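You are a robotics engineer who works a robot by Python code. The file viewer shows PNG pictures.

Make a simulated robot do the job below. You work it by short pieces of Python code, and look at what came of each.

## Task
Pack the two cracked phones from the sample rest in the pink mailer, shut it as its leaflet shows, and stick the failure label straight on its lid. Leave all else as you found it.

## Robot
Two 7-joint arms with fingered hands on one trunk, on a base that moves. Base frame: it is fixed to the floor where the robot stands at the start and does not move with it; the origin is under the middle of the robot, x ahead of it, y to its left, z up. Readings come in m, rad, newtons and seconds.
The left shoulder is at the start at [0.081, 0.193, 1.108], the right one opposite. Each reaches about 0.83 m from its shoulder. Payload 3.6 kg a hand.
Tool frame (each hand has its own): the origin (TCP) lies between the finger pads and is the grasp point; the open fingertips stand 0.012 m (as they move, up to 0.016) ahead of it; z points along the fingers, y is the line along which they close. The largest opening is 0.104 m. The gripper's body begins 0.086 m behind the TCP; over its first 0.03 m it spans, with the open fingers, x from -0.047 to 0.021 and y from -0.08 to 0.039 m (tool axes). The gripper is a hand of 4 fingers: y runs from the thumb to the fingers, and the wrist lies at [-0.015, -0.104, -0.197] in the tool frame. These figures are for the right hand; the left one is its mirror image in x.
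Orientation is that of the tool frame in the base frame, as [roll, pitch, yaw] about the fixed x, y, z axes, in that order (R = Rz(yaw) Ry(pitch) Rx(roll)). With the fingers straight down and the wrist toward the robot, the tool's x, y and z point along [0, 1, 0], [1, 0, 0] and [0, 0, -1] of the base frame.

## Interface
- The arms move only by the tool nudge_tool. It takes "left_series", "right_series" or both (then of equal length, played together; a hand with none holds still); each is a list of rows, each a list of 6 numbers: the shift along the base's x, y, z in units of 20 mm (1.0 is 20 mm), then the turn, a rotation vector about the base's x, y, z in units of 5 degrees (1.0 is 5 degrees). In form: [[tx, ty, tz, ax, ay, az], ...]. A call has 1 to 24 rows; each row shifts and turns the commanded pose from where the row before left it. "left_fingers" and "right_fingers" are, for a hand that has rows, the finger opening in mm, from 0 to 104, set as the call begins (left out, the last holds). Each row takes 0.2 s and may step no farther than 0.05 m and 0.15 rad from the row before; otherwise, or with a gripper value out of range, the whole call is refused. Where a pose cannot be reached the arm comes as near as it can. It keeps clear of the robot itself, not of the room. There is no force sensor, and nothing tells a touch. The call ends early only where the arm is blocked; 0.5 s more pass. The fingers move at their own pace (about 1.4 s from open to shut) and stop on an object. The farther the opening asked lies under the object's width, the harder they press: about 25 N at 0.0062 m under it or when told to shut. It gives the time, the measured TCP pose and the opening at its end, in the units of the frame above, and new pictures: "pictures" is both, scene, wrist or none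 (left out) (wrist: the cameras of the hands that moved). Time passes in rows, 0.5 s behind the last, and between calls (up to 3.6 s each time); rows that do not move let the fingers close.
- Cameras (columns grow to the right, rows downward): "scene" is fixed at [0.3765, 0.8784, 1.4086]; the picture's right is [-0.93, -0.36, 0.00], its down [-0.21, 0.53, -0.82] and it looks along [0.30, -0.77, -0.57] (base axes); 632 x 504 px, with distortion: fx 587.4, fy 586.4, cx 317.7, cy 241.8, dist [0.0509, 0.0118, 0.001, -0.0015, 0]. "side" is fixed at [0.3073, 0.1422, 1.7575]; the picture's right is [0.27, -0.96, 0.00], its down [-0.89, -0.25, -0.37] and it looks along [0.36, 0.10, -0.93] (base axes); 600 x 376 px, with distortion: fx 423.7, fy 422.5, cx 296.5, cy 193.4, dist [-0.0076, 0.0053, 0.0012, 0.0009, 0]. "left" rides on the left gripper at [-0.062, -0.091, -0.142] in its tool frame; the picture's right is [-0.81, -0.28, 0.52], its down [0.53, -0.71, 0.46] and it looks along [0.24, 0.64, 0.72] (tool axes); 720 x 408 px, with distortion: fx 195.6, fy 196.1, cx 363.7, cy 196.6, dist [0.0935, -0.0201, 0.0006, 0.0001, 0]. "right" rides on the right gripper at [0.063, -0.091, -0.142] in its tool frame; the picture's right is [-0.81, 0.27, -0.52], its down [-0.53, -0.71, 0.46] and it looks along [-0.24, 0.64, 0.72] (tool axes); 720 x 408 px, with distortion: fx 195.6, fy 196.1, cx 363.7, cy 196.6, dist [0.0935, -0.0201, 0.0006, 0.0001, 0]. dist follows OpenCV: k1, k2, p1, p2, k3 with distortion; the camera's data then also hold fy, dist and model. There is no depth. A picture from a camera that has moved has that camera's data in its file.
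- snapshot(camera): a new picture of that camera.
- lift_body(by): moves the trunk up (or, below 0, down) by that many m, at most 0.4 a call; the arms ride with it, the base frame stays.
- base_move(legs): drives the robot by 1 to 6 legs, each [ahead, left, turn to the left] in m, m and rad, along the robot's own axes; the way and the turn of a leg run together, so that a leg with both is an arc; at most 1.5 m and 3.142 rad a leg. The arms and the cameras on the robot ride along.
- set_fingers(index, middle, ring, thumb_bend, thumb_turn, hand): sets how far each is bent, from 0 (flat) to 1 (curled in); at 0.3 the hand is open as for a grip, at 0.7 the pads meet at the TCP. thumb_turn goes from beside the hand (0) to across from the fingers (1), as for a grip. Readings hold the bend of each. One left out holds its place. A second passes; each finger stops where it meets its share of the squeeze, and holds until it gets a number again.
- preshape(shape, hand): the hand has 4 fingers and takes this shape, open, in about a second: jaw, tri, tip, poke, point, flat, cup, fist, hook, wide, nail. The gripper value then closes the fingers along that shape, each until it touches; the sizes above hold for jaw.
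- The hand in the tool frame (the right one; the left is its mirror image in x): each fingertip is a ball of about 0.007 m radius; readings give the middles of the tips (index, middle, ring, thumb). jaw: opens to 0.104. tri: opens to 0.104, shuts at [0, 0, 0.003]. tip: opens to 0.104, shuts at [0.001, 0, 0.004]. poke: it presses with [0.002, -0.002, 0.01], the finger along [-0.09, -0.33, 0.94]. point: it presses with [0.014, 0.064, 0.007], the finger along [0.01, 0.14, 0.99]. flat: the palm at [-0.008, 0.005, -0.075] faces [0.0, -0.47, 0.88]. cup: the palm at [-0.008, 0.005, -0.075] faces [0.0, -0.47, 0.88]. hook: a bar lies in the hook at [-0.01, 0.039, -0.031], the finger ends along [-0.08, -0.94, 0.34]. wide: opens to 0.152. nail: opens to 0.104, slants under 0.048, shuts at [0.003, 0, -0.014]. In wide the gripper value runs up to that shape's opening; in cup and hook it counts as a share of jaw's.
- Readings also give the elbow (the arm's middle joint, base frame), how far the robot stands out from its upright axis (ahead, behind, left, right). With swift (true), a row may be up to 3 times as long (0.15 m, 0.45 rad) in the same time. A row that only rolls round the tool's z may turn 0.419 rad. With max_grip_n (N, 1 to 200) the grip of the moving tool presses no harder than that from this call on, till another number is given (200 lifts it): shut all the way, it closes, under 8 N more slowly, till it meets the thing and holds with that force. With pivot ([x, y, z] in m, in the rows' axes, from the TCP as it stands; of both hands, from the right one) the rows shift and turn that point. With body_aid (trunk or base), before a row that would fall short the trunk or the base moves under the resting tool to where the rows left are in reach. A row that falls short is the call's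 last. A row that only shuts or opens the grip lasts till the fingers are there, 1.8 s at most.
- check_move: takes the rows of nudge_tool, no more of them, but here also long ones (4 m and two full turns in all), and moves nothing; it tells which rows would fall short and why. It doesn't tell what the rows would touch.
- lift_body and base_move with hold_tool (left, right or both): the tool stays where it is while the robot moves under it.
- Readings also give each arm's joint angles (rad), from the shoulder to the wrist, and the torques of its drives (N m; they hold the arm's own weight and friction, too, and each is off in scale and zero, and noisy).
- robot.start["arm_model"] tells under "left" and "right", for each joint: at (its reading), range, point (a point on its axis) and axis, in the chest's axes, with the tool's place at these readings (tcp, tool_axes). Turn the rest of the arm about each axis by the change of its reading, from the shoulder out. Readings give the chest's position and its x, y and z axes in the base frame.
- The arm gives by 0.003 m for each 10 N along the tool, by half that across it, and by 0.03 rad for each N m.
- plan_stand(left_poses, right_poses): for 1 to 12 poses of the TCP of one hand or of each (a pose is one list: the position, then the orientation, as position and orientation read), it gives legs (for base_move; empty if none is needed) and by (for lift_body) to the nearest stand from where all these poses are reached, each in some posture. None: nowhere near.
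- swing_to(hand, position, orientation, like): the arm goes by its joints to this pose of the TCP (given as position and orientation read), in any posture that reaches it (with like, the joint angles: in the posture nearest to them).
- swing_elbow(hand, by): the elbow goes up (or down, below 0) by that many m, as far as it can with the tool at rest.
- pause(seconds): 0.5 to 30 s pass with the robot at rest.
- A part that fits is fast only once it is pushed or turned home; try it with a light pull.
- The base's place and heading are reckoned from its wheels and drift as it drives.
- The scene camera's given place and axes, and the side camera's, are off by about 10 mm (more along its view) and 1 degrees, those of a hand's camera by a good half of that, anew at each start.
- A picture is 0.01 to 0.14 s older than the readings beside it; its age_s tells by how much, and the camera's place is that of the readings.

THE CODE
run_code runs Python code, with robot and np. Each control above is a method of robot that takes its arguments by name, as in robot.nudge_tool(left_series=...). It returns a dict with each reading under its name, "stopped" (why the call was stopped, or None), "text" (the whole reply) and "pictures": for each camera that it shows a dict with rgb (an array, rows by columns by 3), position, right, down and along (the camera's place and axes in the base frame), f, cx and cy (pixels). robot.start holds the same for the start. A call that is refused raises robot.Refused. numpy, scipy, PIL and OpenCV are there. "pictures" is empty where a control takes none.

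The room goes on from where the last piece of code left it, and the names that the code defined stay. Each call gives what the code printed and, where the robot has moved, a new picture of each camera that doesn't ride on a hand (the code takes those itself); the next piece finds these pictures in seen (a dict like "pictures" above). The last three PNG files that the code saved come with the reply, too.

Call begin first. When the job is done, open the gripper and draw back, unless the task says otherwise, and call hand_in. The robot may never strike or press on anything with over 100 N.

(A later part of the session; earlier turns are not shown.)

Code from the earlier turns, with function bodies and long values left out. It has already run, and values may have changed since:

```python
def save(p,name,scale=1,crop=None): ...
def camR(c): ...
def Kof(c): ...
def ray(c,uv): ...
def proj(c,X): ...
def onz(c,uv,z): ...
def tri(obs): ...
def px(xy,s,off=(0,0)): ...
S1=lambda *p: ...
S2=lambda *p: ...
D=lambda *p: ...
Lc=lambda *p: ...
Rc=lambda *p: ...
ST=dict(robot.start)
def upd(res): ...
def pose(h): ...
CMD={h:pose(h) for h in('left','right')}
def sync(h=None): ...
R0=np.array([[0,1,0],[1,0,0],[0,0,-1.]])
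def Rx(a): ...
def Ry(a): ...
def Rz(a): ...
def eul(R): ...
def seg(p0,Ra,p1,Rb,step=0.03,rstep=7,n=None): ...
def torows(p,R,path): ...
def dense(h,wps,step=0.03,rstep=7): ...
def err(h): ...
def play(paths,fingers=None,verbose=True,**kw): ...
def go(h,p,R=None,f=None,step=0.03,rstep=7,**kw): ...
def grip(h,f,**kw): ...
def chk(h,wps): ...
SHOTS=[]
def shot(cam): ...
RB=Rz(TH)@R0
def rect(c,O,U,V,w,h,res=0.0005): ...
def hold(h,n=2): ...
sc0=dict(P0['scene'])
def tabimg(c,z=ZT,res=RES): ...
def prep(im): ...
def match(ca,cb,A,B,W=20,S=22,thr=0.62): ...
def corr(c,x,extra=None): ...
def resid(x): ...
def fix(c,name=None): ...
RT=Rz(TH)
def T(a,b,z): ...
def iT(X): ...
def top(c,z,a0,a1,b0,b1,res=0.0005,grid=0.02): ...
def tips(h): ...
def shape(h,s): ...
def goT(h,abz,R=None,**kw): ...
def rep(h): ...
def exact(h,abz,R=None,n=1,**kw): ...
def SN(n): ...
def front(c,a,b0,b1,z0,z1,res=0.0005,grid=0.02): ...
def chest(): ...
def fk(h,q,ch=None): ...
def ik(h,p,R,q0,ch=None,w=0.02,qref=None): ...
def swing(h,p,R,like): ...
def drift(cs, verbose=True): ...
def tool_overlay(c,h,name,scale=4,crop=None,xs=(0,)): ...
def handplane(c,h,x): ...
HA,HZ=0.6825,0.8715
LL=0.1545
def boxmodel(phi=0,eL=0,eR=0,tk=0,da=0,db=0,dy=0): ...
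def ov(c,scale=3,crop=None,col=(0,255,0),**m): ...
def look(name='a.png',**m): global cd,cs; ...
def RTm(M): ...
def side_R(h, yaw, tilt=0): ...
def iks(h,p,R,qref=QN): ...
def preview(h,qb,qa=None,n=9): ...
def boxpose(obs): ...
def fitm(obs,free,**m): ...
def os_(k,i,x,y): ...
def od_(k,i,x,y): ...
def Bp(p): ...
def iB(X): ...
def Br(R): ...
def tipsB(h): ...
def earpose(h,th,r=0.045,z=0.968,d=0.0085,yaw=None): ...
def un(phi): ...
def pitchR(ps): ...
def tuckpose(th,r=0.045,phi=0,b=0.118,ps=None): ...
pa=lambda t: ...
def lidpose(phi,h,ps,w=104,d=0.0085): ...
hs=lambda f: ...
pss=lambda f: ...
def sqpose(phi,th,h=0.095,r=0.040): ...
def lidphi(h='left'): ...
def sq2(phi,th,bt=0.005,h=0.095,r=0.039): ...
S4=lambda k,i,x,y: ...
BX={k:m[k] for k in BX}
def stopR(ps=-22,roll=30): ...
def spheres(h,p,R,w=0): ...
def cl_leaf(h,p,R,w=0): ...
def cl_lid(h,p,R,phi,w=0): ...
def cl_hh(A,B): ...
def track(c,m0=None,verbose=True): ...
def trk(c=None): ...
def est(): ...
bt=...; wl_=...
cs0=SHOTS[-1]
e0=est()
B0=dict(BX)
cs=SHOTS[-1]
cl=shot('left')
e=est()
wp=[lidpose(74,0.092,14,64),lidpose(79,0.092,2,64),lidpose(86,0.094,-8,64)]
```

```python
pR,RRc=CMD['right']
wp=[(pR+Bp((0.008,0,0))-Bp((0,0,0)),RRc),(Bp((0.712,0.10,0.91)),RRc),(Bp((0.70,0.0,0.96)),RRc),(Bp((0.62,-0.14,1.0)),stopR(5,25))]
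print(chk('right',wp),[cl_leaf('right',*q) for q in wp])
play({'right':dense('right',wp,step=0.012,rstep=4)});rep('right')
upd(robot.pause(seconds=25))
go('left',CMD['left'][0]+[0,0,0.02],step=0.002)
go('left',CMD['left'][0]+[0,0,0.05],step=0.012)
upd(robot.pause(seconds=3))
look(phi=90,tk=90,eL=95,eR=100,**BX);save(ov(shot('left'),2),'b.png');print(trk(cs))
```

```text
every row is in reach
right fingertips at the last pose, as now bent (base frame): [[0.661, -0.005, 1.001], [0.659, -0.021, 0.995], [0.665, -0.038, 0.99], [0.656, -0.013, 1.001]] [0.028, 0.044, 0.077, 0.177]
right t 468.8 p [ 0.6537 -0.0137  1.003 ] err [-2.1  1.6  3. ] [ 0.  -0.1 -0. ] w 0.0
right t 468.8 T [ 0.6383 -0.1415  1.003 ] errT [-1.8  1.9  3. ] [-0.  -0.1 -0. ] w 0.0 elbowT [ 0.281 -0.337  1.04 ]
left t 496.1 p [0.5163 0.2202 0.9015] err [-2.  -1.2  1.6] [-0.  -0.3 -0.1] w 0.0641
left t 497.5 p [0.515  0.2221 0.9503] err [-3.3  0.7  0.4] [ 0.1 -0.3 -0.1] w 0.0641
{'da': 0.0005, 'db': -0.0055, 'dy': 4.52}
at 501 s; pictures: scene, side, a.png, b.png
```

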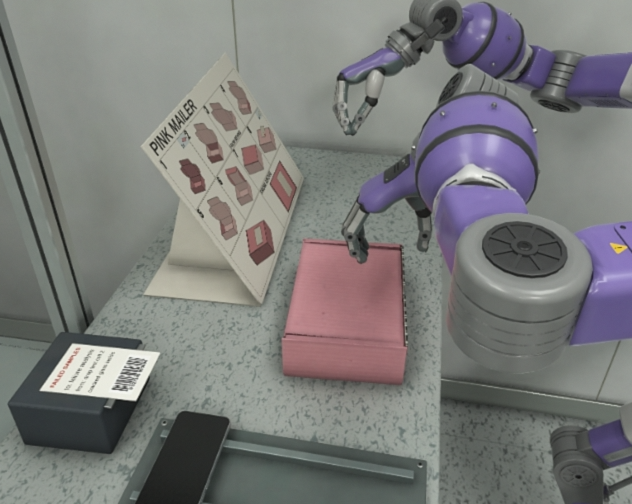

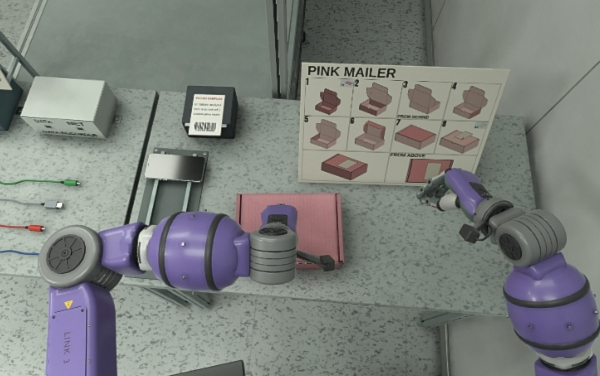

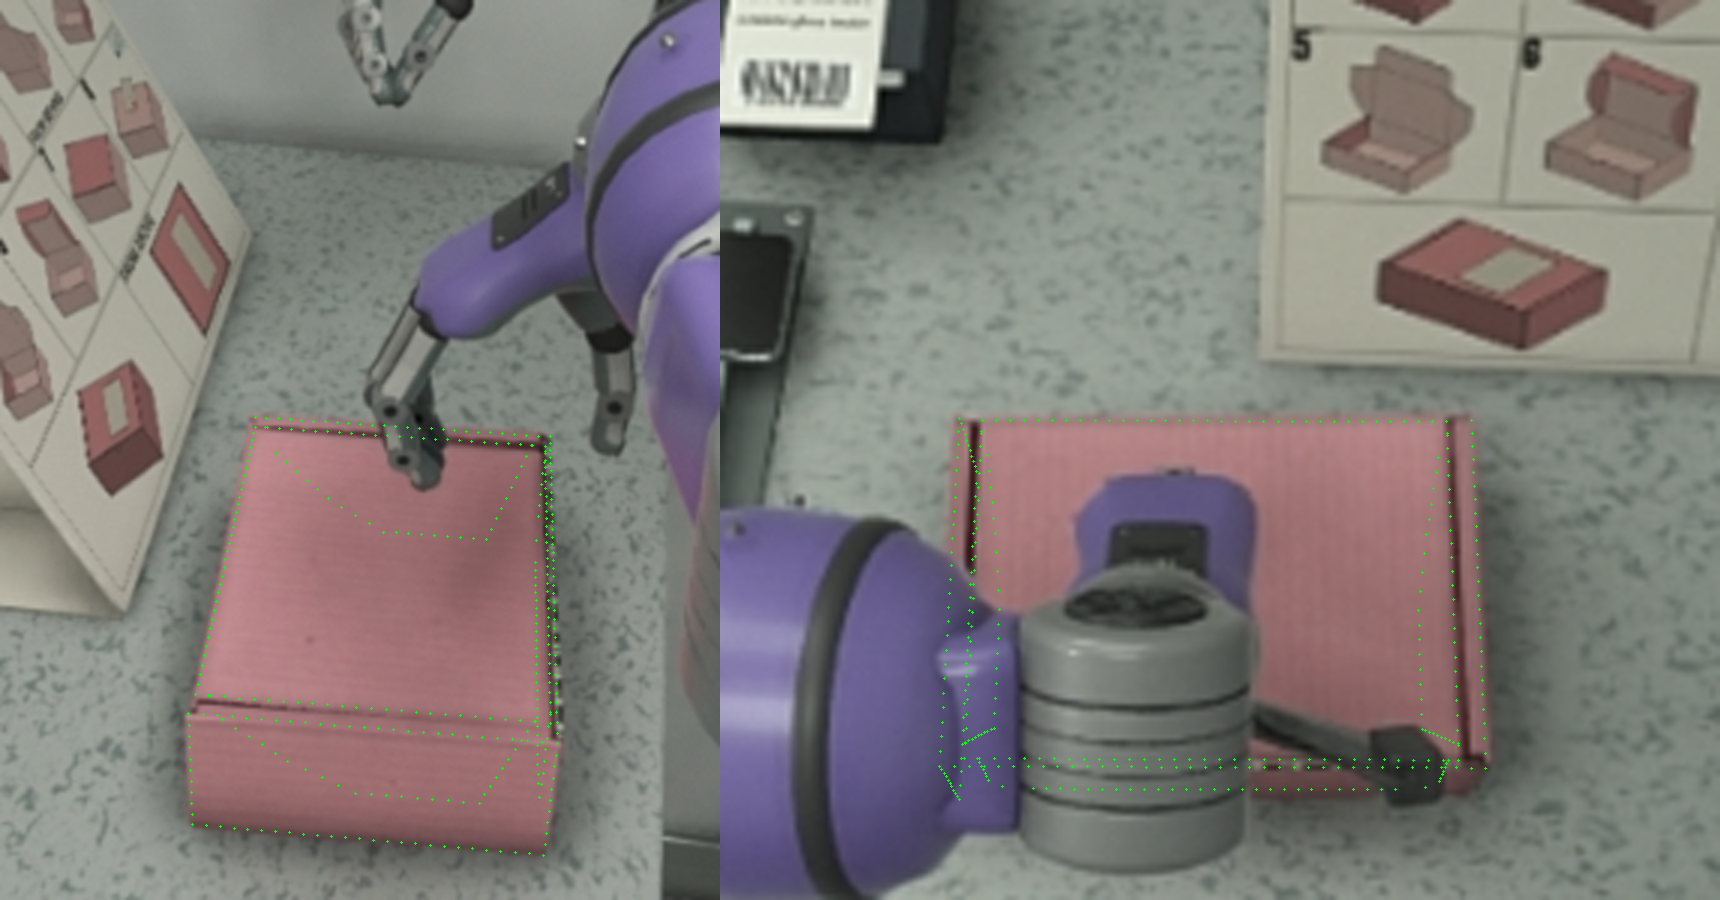

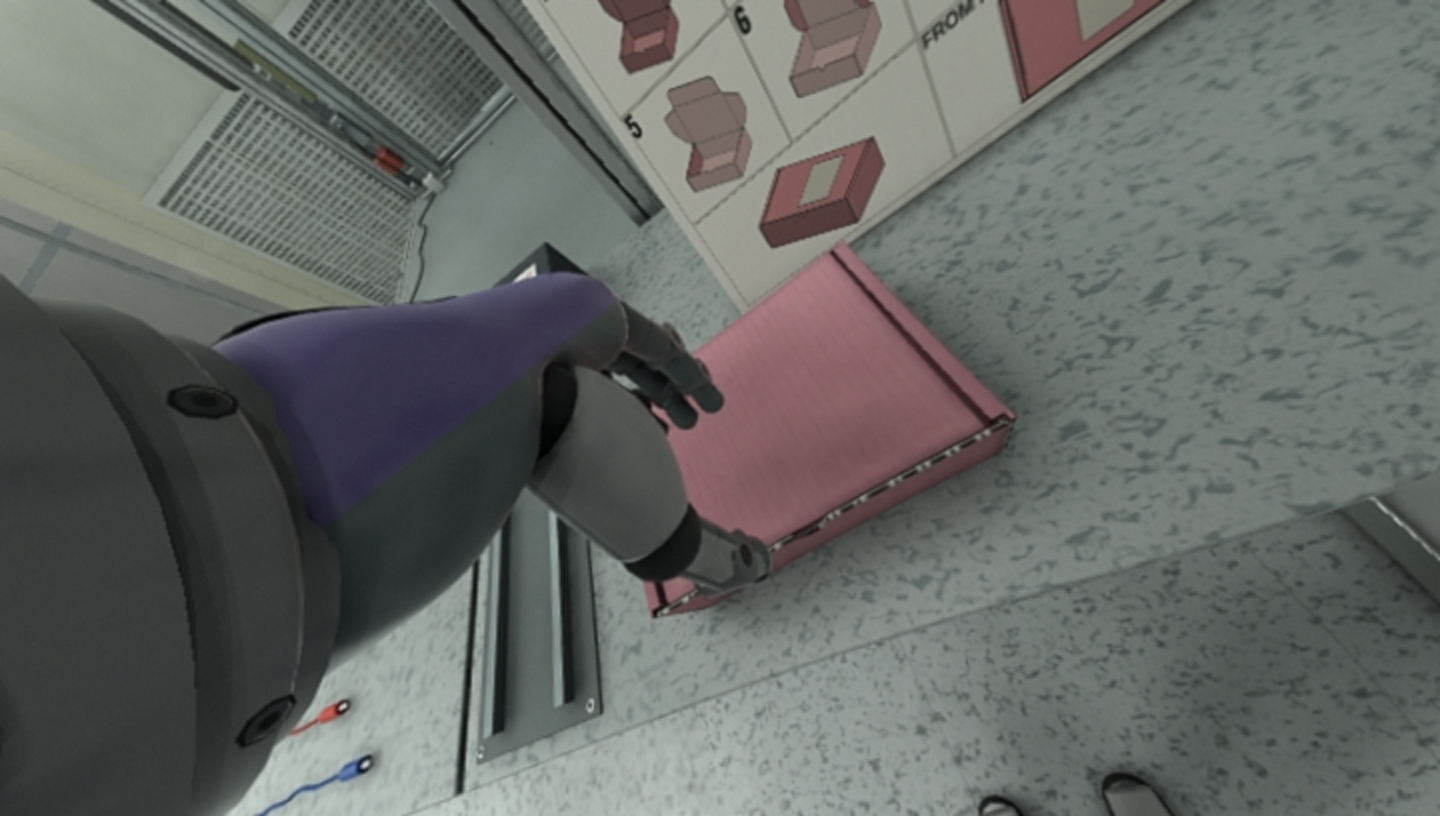

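```python
wp=[(T(0.56,0.20,0.99),RB),(T(0.70,0.41,0.97),RT@Ry(-20)@R0),(T(0.80,0.45,0.95),RT@Ry(-25)@R0)]
print(chk('left',wp))
play({'left':dense('left',wp[:2],step=0.02,rstep=4)});rep('left');hold('left',1);L1=shot('left')
play({'left':dense('left',wp[2:],step=0.02,rstep=4)});rep('left');hold('left',1);L2=shot('left');print(ST['left_joint angles'])
save(L1,'a.png',2);save(L2,'b.png',2)
```

```text
every row is in reach
left fingertips at the last pose, as now bent (base frame): [[0.73, 0.599, 0.964], [0.728, 0.616, 0.964], [0.723, 0.632, 0.968], [0.659, 0.591, 0.932]]
left t 504.6 p [0.6035 0.5399 0.9706] err [-2.6  0.7  0.6] [-0.2 -0.  -0.2] w 0.0641
left t 504.6 T [0.6976 0.4112 0.9706] errT [-2.4  1.2  0.6] [-0.2  0.  -0.2] w 0.0641 elbowT [0.292 0.592 1.12 ]
left t 506.4 p [0.6941 0.5988 0.9512] err [-2.2  0.8  1.2] [ 0.1  0.2 -0.1] w 0.0641
left t 506.4 T [0.798  0.4512 0.9512] errT [-2.   1.2  1.2] [ 0.2  0.2 -0.1] w 0.0641 elbowT [0.345 0.551 1.105]
[1.84, 0.965, -1.388, 1.388, 0.757, -0.592, 0.789]
at 507 s; pictures: scene, side, a.png, b.png
```

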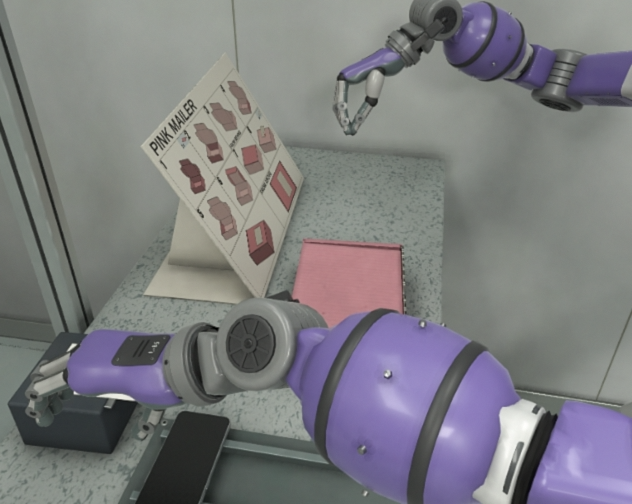

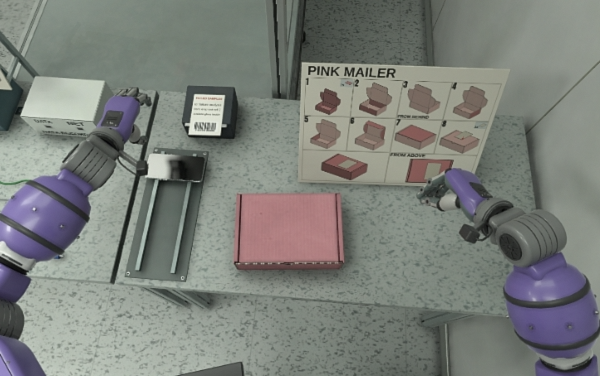

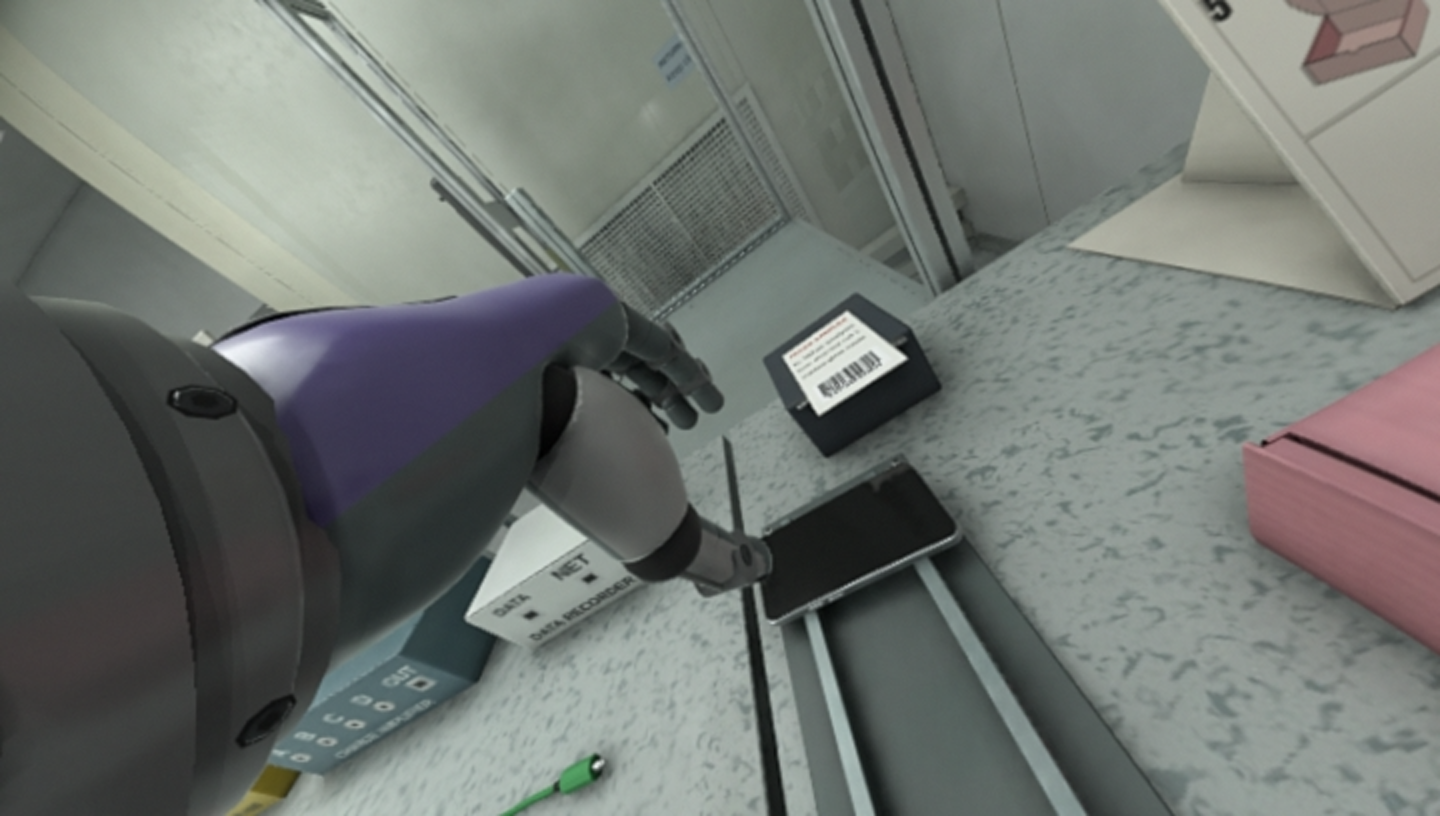

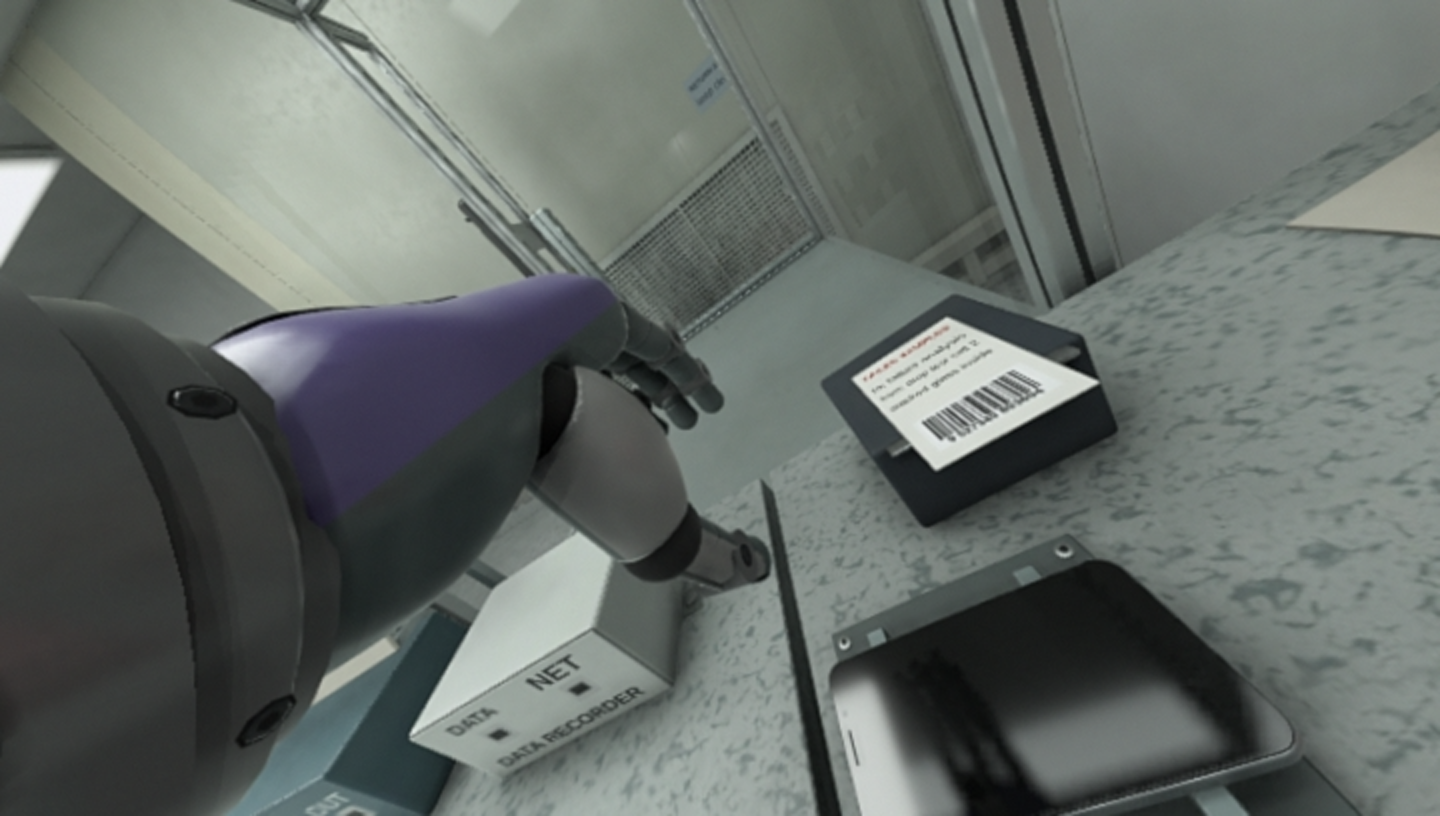

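```python
import inspect
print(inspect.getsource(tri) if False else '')
rep('left'); rep('right')
save(L1['rgb'],'a.png',2)
save(L2['rgb'],'b.png',2)
cs=SN('scene')
save(cs['rgb'],'c.png',2)
```

```text
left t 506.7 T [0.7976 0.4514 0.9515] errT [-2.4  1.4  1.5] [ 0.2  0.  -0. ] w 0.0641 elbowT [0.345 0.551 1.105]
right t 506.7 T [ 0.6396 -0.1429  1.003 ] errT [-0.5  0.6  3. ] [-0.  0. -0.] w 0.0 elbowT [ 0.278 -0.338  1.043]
at 507 s; pictures: a.png, b.png, c.png
```

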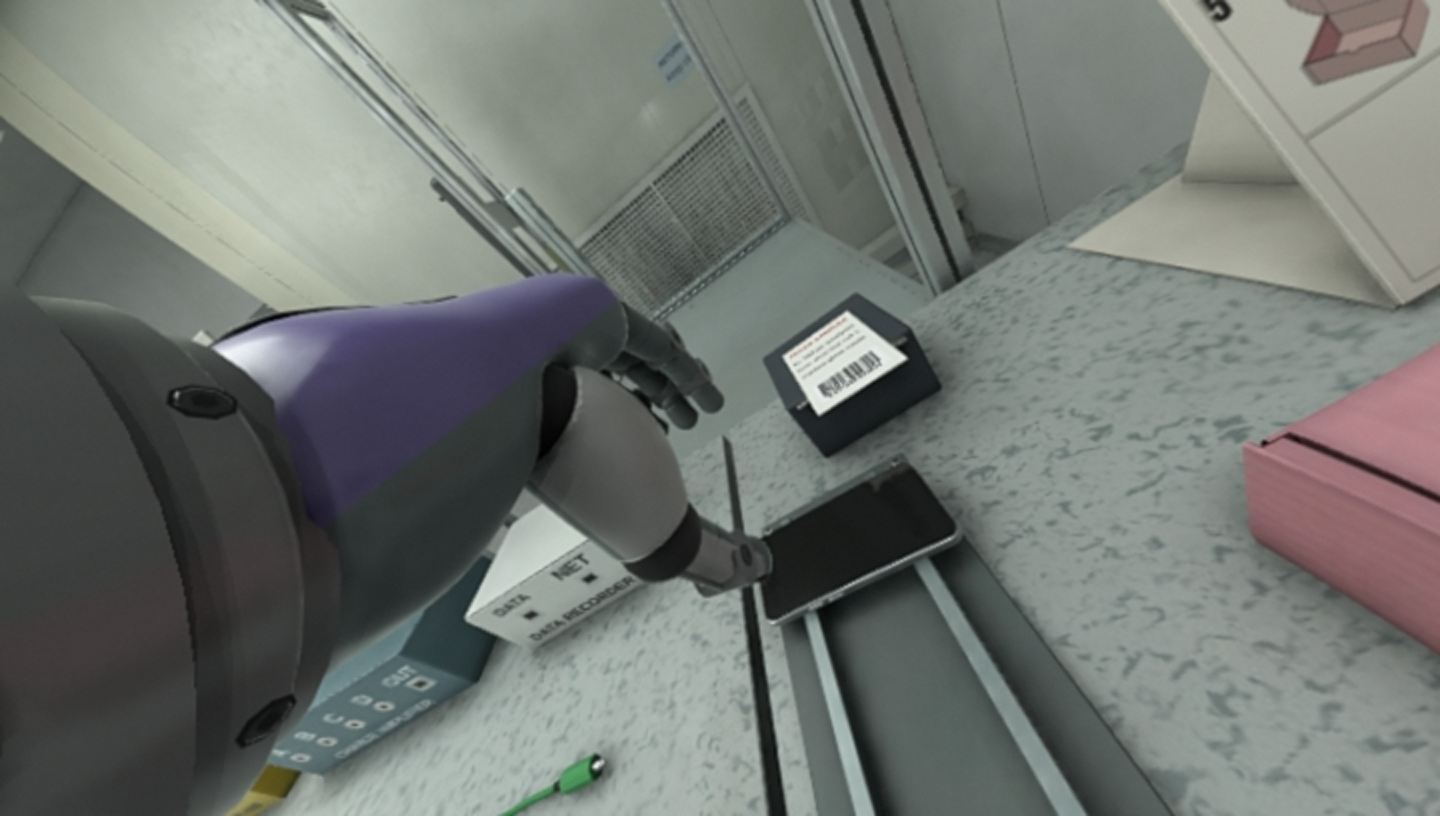

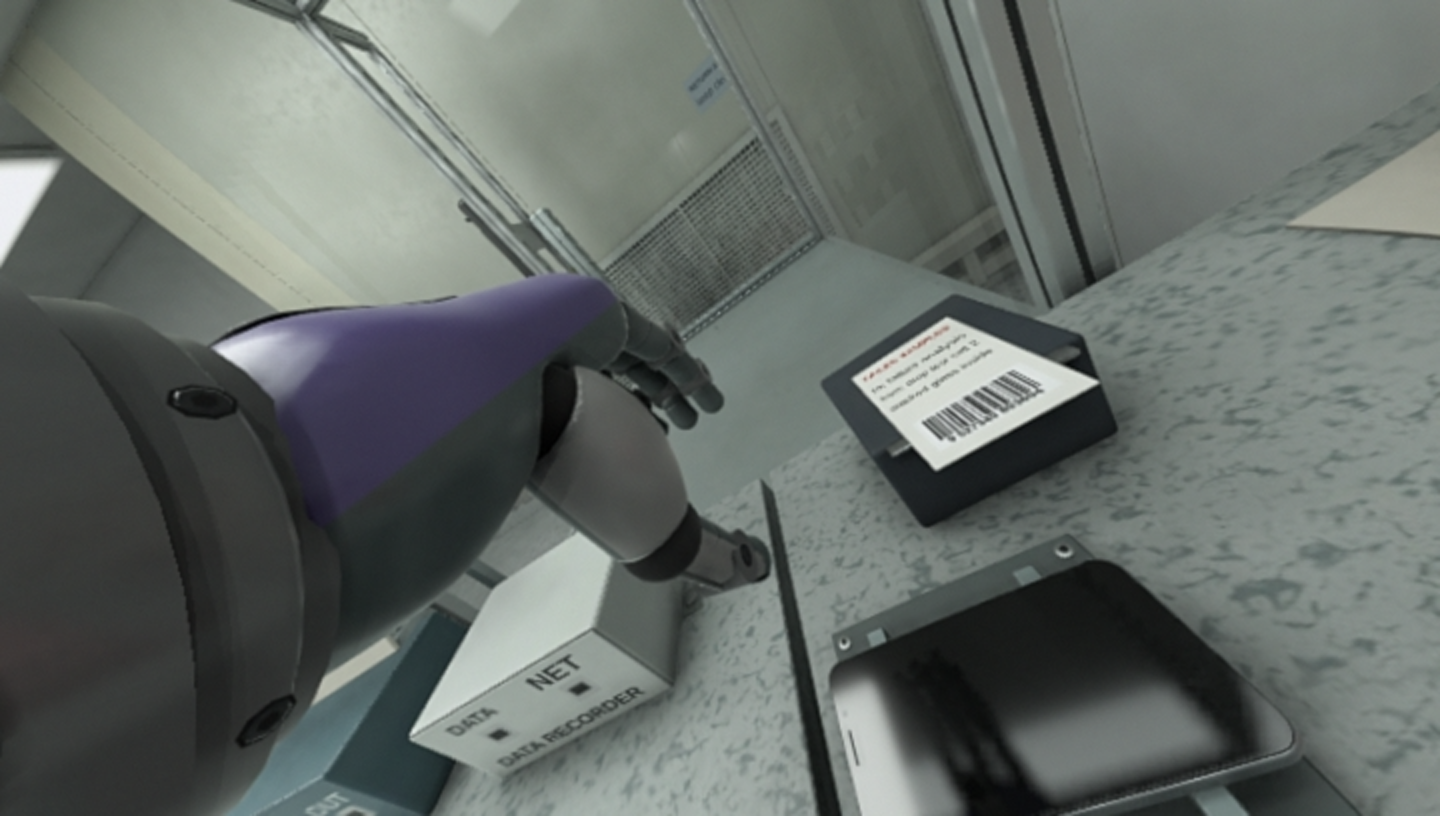

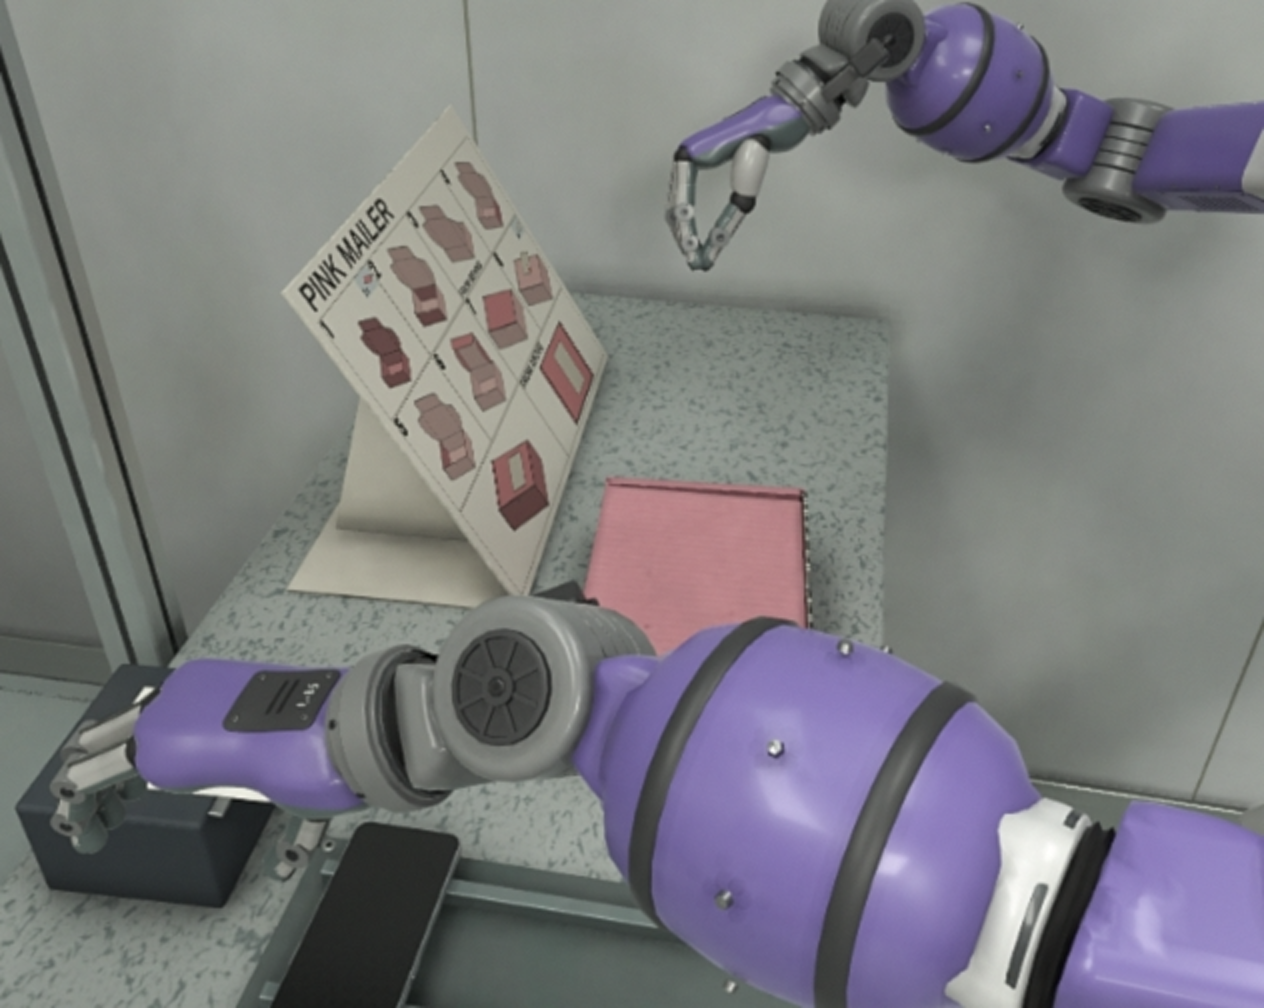

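```python
save(L2['rgb'],'a.png',7,crop=(400,135,570,275))
save(L1['rgb'],'b.png',10,crop=(370,135,485,235))
save(sc0['rgb'],'c.png',6,crop=(0,310,180,480))
```

```text
at 507 s; pictures: a.png, b.png, c.png
```

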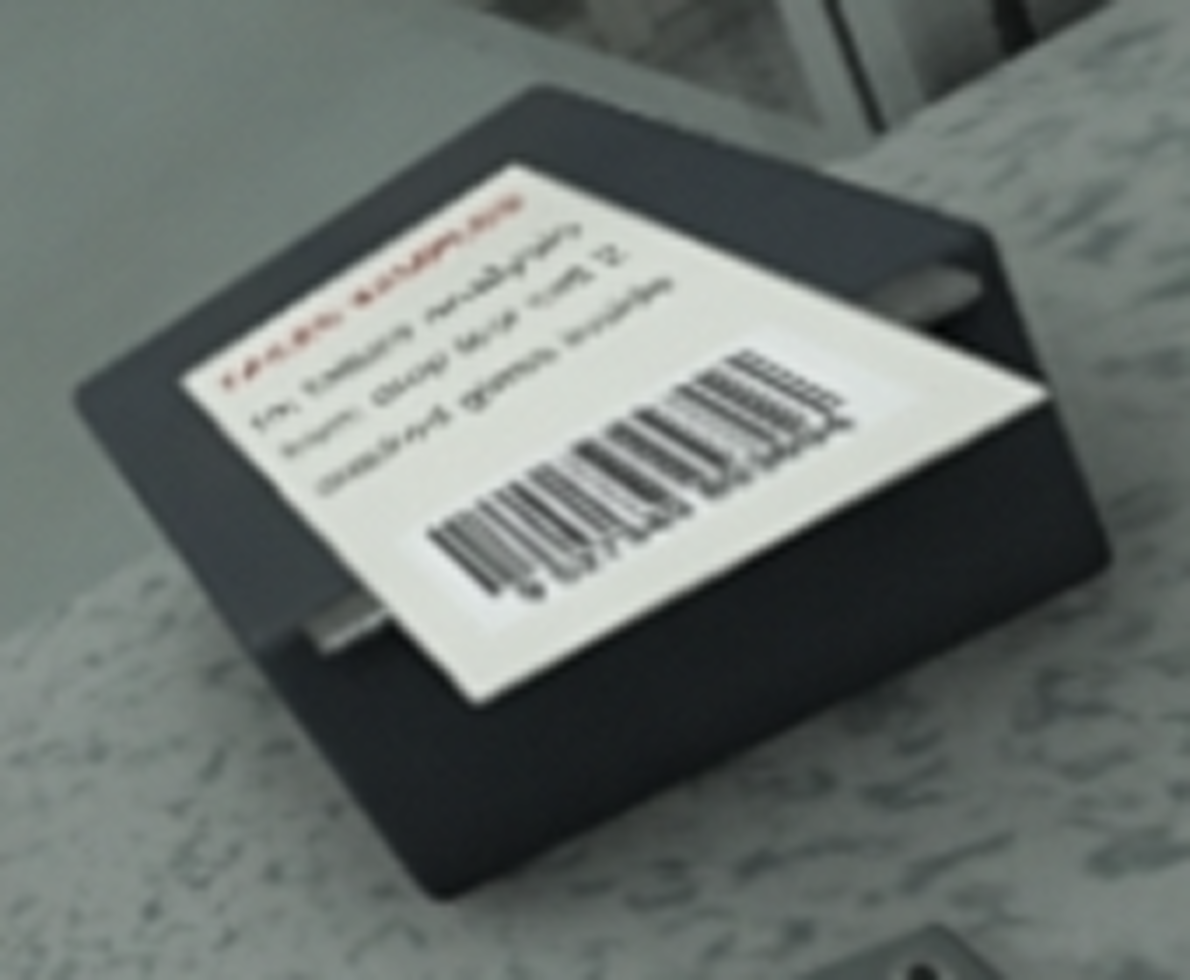

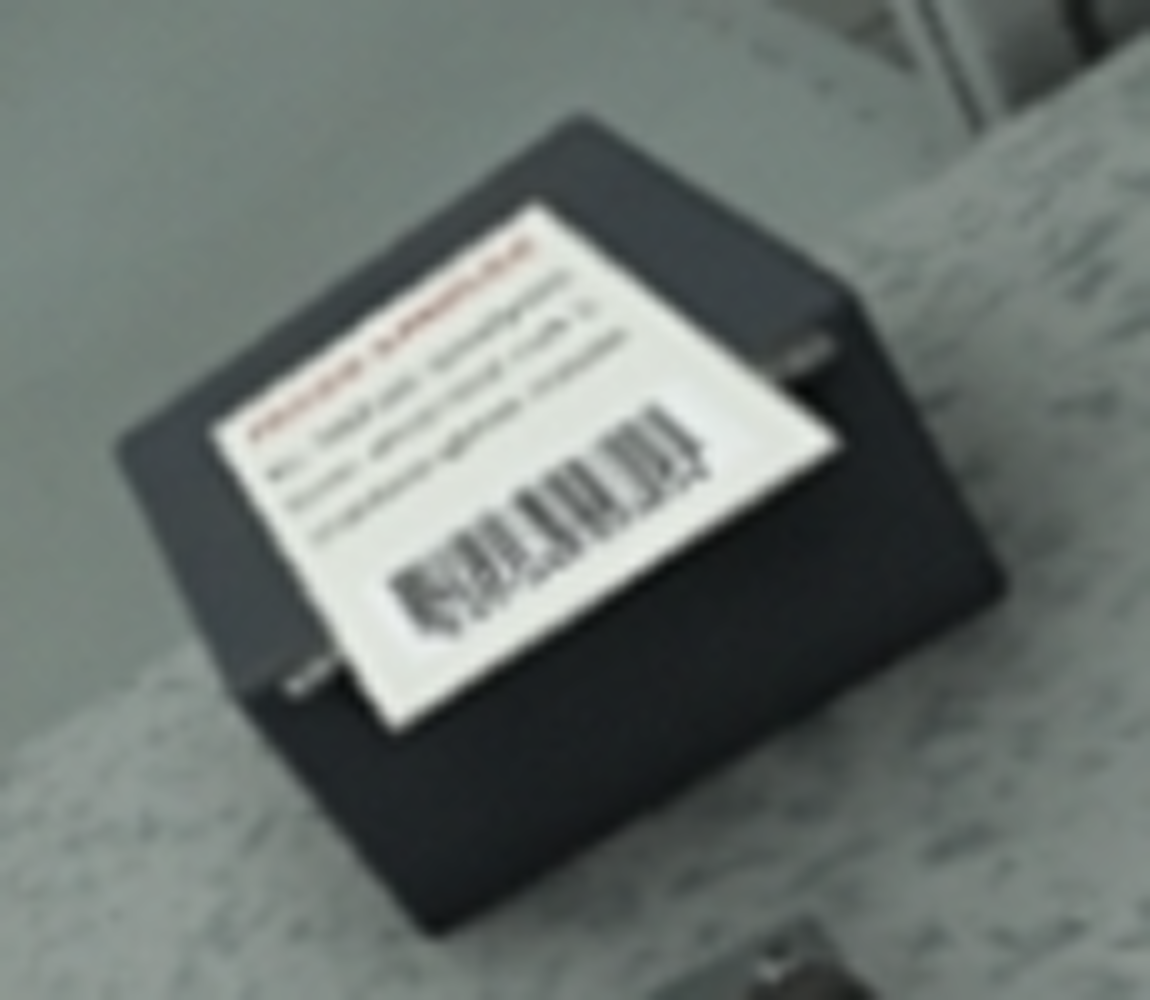

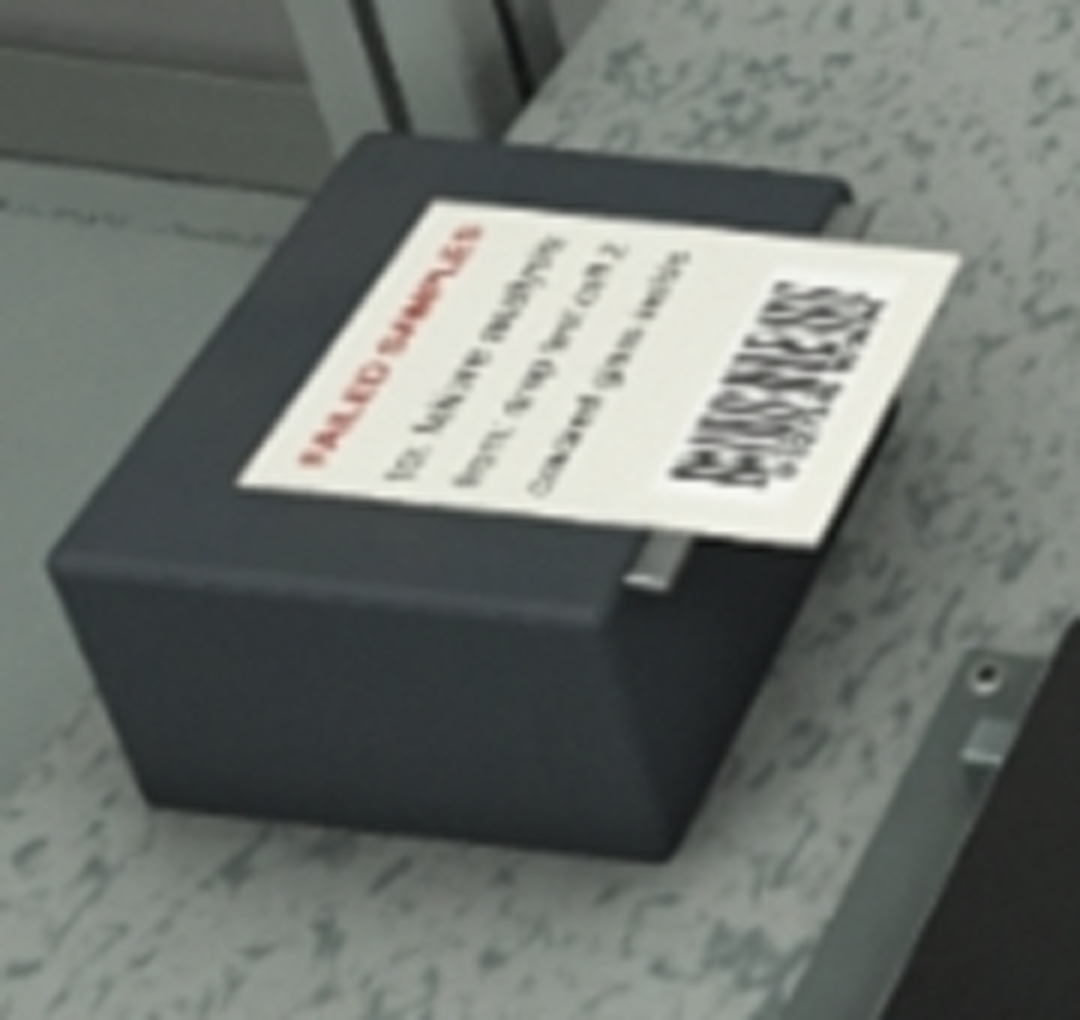

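```python
f2=fix(L2); f1=fix(L1); 
try:
    fs=fix(sc0,'scene')
except Exception as e:
    print(e); fs=fix(sc0)
P2={'FL':(479,706),'FR':(1051,391),'BR':(515,163),'BL':(180,379),'barL':(325,655),'botFL':(440,900),'botFR':(1114,566),'topBL':(74,398),'topBR':(543,82)}
P1={'FL':(394,735),'FR':(843,441),'BR':(537,200),'BL':(211,431),'barL':(290,698),'botFL':(433,940),'botFR':(1010,588),'topBL':(112,445),'topBR':(582,112)}
P0={'FL':(817,548),'FR':(962,255),'BR':(435,200),'BL':(236,486),'barL':(668,588),'botFL':(670,862),'topBL':(48,560),'topBR':(365,133)}
LP={}
for k in P2:
    obs=[(f2,px(P2[k],7,(400,135))),(f1,px(P1[k],10,(370,135)))]
    if k in P0: obs.append((fs,px(P0[k],6,(0,310))))
    r=tri(obs)
    X=r[0] if isinstance(r,tuple) else r
    LP[k]=iT(X)
    print(k,np.round(iT(X),4),[np.round(proj(c,X)-np.array(uv),1).tolist() for c,uv in obs])
```

```text
FL [0.8131 0.3754 0.8749] [[[0.1, -0.4]], [[-0.1, -0.1]], [[0.2, 0.4]]]
FR [0.8176 0.2982 0.8749] [[[0.5, -0.5]], [[-0.1, 0.2]], [[-0.0, 0.2]]]
BR [0.9308 0.3037 0.8767] [[[0.3, -0.5]], [[-0.1, 0.5]], [[-0.1, -0.1]]]
BL [0.9274 0.3806 0.8765] [[[0.1, -0.1]], [[-0.0, 0.3]], [[-0.1, -0.3]]]
barL [0.8366 0.3884 0.8742] [[[0.2, -0.4]], [[-0.1, 0.1]], [[0.1, 0.3]]]
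botFL [0.8461 0.3966 0.8024] [[[0.2, -0.3]], [[-0.1, 0.2]], [[-0.0, -0.0]]]
botFR [0.8513 0.2797 0.802 ] [[[0.1, -1.1]], [[-0.1, 0.7]]]
topBL [0.9518 0.4019 0.8742] [[[-0.1, -0.9]], [[0.1, 0.3]], [[0.2, 0.6]]]
topBR [0.9587 0.284  0.8734] [[[0.0, -0.2]], [[-0.0, 0.4]], [[-0.1, -0.4]]]
at 507 s; pictures: none, as the robot has not moved
```

```python
am=robot.start['arm_model']
for h in ['left','right']:
    print(h,[ (np.round(j['range'],2).tolist()) for j in (am[h]['joints'] if 'joints' in am[h] else am[h])] if True else '')
RU=np.array([[0,0,1],[-1,0,0],[0,-1,0.]])
def upR(yaw,t): return RT@Rz(yaw)@Ry(t)@RU
for h in ['left','right']:
  for nm,p,y,t in [('pick',(0.826,0.337,0.875),3,5),('place',(0.558,0.095,0.905),4.4,18)]:
    try:
        r=iks(h,T(*p),upR(y,t))
        print(h,nm,r)
    except Exception as e: print(h,nm,'E',e)
print(ST.keys())
```

```text
Traceback (most recent call last):
  File "code80", line 4, in <module>
    print(h,[ (np.round(j['range'],2).tolist()) for j in (am[h]['joints'] if 'joints' in am[h] else am[h])] if True else '')
                        ~^^^^^^^^^
TypeError: string indices must be integers, not 'str'
at 507 s; pictures: none, as the robot has not moved
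```

```python
print(am['left'])
RU=np.array([[0,0,1],[-1,0,0],[0,-1,0.]])
def upR(yaw,t): return RT@Rz(yaw)@Ry(t)@RU
for h in ['left','right']:
  for nm,p,y,t in [('pick',(0.826,0.337,0.875),3,5),('place',(0.558,0.095,0.905),4.4,18)]:
    try:
        print(h,nm)
        r=iks(h,T(*p),upR(y,t))
        print(r)
    except Exception as e: print(h,nm,'E',e)
print(ST.keys())
import dis
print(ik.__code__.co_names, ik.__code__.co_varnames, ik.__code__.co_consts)
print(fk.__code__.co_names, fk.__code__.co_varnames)
```

```text
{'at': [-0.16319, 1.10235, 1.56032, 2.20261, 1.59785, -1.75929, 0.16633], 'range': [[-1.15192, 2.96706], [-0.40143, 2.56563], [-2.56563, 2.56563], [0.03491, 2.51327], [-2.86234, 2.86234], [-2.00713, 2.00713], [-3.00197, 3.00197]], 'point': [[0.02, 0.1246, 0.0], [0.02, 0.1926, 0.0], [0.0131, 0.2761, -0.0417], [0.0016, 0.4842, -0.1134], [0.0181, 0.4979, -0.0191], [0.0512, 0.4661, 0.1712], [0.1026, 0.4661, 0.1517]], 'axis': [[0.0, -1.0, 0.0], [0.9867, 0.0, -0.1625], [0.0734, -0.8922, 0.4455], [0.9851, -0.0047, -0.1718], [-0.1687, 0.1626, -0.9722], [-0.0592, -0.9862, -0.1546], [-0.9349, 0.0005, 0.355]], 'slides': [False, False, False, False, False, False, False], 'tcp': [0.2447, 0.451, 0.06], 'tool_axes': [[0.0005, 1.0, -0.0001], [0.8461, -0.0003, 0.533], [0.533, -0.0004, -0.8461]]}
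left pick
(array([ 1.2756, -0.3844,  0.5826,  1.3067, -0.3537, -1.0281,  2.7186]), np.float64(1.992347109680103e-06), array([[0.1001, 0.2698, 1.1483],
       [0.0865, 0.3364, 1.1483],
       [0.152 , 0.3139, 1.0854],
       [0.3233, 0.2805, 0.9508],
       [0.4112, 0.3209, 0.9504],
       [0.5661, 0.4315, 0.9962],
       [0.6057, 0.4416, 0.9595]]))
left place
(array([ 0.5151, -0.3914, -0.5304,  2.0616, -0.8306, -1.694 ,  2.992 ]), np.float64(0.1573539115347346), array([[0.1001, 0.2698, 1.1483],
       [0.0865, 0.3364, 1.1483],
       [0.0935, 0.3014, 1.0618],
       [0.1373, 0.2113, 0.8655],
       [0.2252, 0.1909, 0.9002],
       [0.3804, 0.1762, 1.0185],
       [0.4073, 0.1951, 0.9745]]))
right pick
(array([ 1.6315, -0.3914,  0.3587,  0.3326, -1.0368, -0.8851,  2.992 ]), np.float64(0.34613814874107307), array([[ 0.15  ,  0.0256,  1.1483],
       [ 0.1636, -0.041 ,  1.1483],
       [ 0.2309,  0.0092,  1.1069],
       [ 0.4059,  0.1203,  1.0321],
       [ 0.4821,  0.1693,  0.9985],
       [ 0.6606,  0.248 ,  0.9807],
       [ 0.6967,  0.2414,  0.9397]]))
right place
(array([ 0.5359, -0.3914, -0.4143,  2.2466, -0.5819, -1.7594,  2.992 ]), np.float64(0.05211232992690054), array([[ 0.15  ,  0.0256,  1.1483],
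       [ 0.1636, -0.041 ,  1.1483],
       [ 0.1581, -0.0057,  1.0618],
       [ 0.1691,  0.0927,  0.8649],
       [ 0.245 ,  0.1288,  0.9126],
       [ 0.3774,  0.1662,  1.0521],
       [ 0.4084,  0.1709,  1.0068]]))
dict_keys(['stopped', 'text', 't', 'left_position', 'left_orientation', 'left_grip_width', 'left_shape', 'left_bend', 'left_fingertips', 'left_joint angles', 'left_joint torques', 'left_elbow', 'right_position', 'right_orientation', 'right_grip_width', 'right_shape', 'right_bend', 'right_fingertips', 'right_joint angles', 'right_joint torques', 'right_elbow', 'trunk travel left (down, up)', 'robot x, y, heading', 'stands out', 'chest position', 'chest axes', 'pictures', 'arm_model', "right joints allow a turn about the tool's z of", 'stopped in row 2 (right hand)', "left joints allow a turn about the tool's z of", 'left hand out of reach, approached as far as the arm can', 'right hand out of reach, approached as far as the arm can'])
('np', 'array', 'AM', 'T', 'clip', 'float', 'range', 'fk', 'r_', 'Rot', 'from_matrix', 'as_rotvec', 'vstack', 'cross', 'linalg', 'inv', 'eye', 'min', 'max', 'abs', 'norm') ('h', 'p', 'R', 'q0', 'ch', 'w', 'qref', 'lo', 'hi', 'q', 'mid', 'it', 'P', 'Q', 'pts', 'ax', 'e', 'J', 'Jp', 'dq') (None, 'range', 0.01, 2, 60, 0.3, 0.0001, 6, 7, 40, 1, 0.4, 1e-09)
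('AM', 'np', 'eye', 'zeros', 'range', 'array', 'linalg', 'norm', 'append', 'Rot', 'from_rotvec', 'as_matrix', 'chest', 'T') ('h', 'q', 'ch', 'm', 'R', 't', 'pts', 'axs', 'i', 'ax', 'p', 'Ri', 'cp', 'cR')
at 507 s; pictures: none, as the robot has not moved
```

```python
rng=np.random.default_rng(0)
RNG={h:np.array(am[h]['range']) for h in am if h in('left','right')}
print(RNG['right'])
r=ik('left',T(0.826,0.337,0.875),upR(3,5),np.array([1.2,0.5,-0.5,1.3,0,-1,-2.5]))
print(r)
def multi(h,p,R,n=120):
    out=[]
    lo,hi=RNG[h].T
    for i in range(n):
        q0=lo+(hi-lo)*rng.uniform(0.1,0.9,7)
        r=ik(h,p,R,q0,qref=q0)
        q,e=r[0],r[1]
        if e<2e-3:
            m=np.min(np.minimum(q-lo,hi-q))
            pts=fk(h,q)[2]
            out.append((m,q,np.array([iT(x) for x in pts])))
    out.sort(key=lambda x:-x[0])
    return out
for nm,p,y,t in [('pick',(0.826,0.33,0.875),3,5),('place',(0.558,0.095,0.905),4.4,15)]:
    o=multi('left',T(*p),upR(y,t))
    print(nm,len(o))
    for m,q,pts in o[:25:2]: print(round(m,2),np.round(q,2),'elbow',np.round(pts[3],2),'wrist',np.round(pts[5],2))
```

```text
[[-1.1519  2.9671]
 [-0.4014  2.5656]
 [-2.5656  2.5656]
 [ 0.0349  2.5133]
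 [-2.8623  2.8623]
 [-2.0071  2.0071]
 [-3.002   3.002 ]]
(array([ 1.4384,  0.5245, -0.9498,  1.307 ,  0.4203, -0.9893, -2.3607]), np.float64(2.0993514063696937e-07), array([[0.1001, 0.2698, 1.1483],
       [0.0865, 0.3364, 1.1483],
       [0.1403, 0.3952, 1.0993],
       [0.2894, 0.5164, 0.9914],
       [0.3848, 0.504 , 0.9819],
       [0.5661, 0.4315, 0.9962],
       [0.6057, 0.4416, 0.9595]]))
pick 65
0.91 [ 1.84  0.6  -1.66  1.31  0.62 -0.81 -1.93] elbow [0.41 0.47 1.08] wrist [0.64 0.31 1.  ]
0.82 [ 1.59  0.58 -1.23  1.31  0.5  -0.93 -2.18] elbow [0.4  0.46 1.02] wrist [0.64 0.31 1.  ]
0.79 [ 1.56  0.57 -1.18  1.31  0.49 -0.94 -2.21] elbow [0.4  0.46 1.02] wrist [0.64 0.31 1.  ]
0.78 [ 1.55  0.56 -1.16  1.31  0.48 -0.95 -2.22] elbow [0.39 0.46 1.02] wrist [0.64 0.31 1.  ]
0.74 [ 1.51  0.55 -1.1   1.31  0.46 -0.96 -2.26] elbow [0.39 0.45 1.01] wrist [0.64 0.31 1.  ]
0.67 [ 1.97  0.58 -1.9   1.31  0.67 -0.73 -1.79] elbow [0.42 0.46 1.11] wrist [0.64 0.31 1.  ]
0.61 [ 2.01  0.57 -1.96  1.31  0.68 -0.71 -1.75] elbow [0.43 0.46 1.12] wrist [0.64 0.31 1.  ]
0.56 [ 1.37  0.46 -0.81  1.31  0.35 -1.03 -2.45] elbow [0.38 0.43 0.97] wrist [0.64 0.31 1.  ]
0.54 [ 2.04  0.56 -2.02  1.31  0.7  -0.69 -1.71] elbow [0.43 0.46 1.12] wrist [0.64 0.31 1.  ]
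0.48 [ 1.32  0.41 -0.7   1.31  0.3  -1.05 -2.52] elbow [0.38 0.42 0.96] wrist [0.64 0.31 1.  ]
0.37 [ 1.26  0.34 -0.54  1.31  0.23 -1.08 -2.63] elbow [0.37 0.4  0.94] wrist [0.64 0.31 1.  ]
0.34 [ 1.25  0.31 -0.5   1.31  0.21 -1.09 -2.67] elbow [0.37 0.4  0.94] wrist [0.64 0.31 1.  ]
0.28 [ 1.7   0.6  -1.42  1.31 -2.58  0.88  1.07] elbow [0.4  0.47 1.05] wrist [0.64 0.31 1.  ]
place 55
0.45 [ 2.28  0.08 -2.05  2.06  0.93 -1.43 -0.93] elbow [0.46 0.31 1.19] wrist [0.4  0.07 1.06]
0.3 [ 1.96  0.19 -1.77  2.06  0.74 -1.7  -1.17] elbow [0.46 0.35 1.1 ] wrist [0.4  0.07 1.06]
0.24 [ 1.86  0.21 -1.68  2.06 -2.47  1.77  1.89] elbow [0.45 0.35 1.07] wrist [0.4  0.07 1.06]
0.21 [ 1.81  0.21 -1.64  2.06  0.64 -1.8  -1.29] elbow [0.45 0.35 1.06] wrist [0.4  0.07 1.06]
0.18 [ 2.68 -0.22 -2.37  2.06  1.11 -0.97 -0.63] elbow [0.41 0.23 1.3 ] wrist [0.4  0.07 1.06]
0.12 [ 1.65  0.21 -1.5   2.06 -2.63  1.89  1.71] elbow [0.43 0.35 1.02] wrist [0.4  0.07 1.06]
0.11 [ 0.78 -0.22 -0.77  2.06  2.65  1.9   0.59] elbow [0.25 0.23 0.86] wrist [0.4  0.07 1.06]
0.1 [ 1.62  0.21 -1.48  2.06  0.48 -1.91 -1.47] elbow [0.43 0.35 1.01] wrist [0.4  0.07 1.06]
0.09 [ 0.8  -0.2  -0.79  2.06 -0.47 -1.92 -2.52] elbow [0.25 0.23 0.86] wrist [0.4  0.07 1.06]
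0.07 [ 1.56  0.2  -1.42  2.06 -2.71  1.93  1.61] elbow [0.42 0.35 0.99] wrist [0.4  0.07 1.06]
0.06 [ 0.85 -0.15 -0.83  2.06  2.74  1.95  0.7 ] elbow [0.27 0.25 0.87] wrist [0.4  0.07 1.06]
0.05 [ 0.86 -0.14 -0.84  2.06 -0.38 -1.95 -2.43] elbow [0.27 0.25 0.87] wrist [0.4  0.07 1.06]
0.04 [ 1.48  0.19 -1.36  2.06 -2.78  1.96  1.53] elbow [0.41 0.35 0.98] wrist [0.4  0.07 1.06]
at 507 s; pictures: none, as the robot has not moved
```

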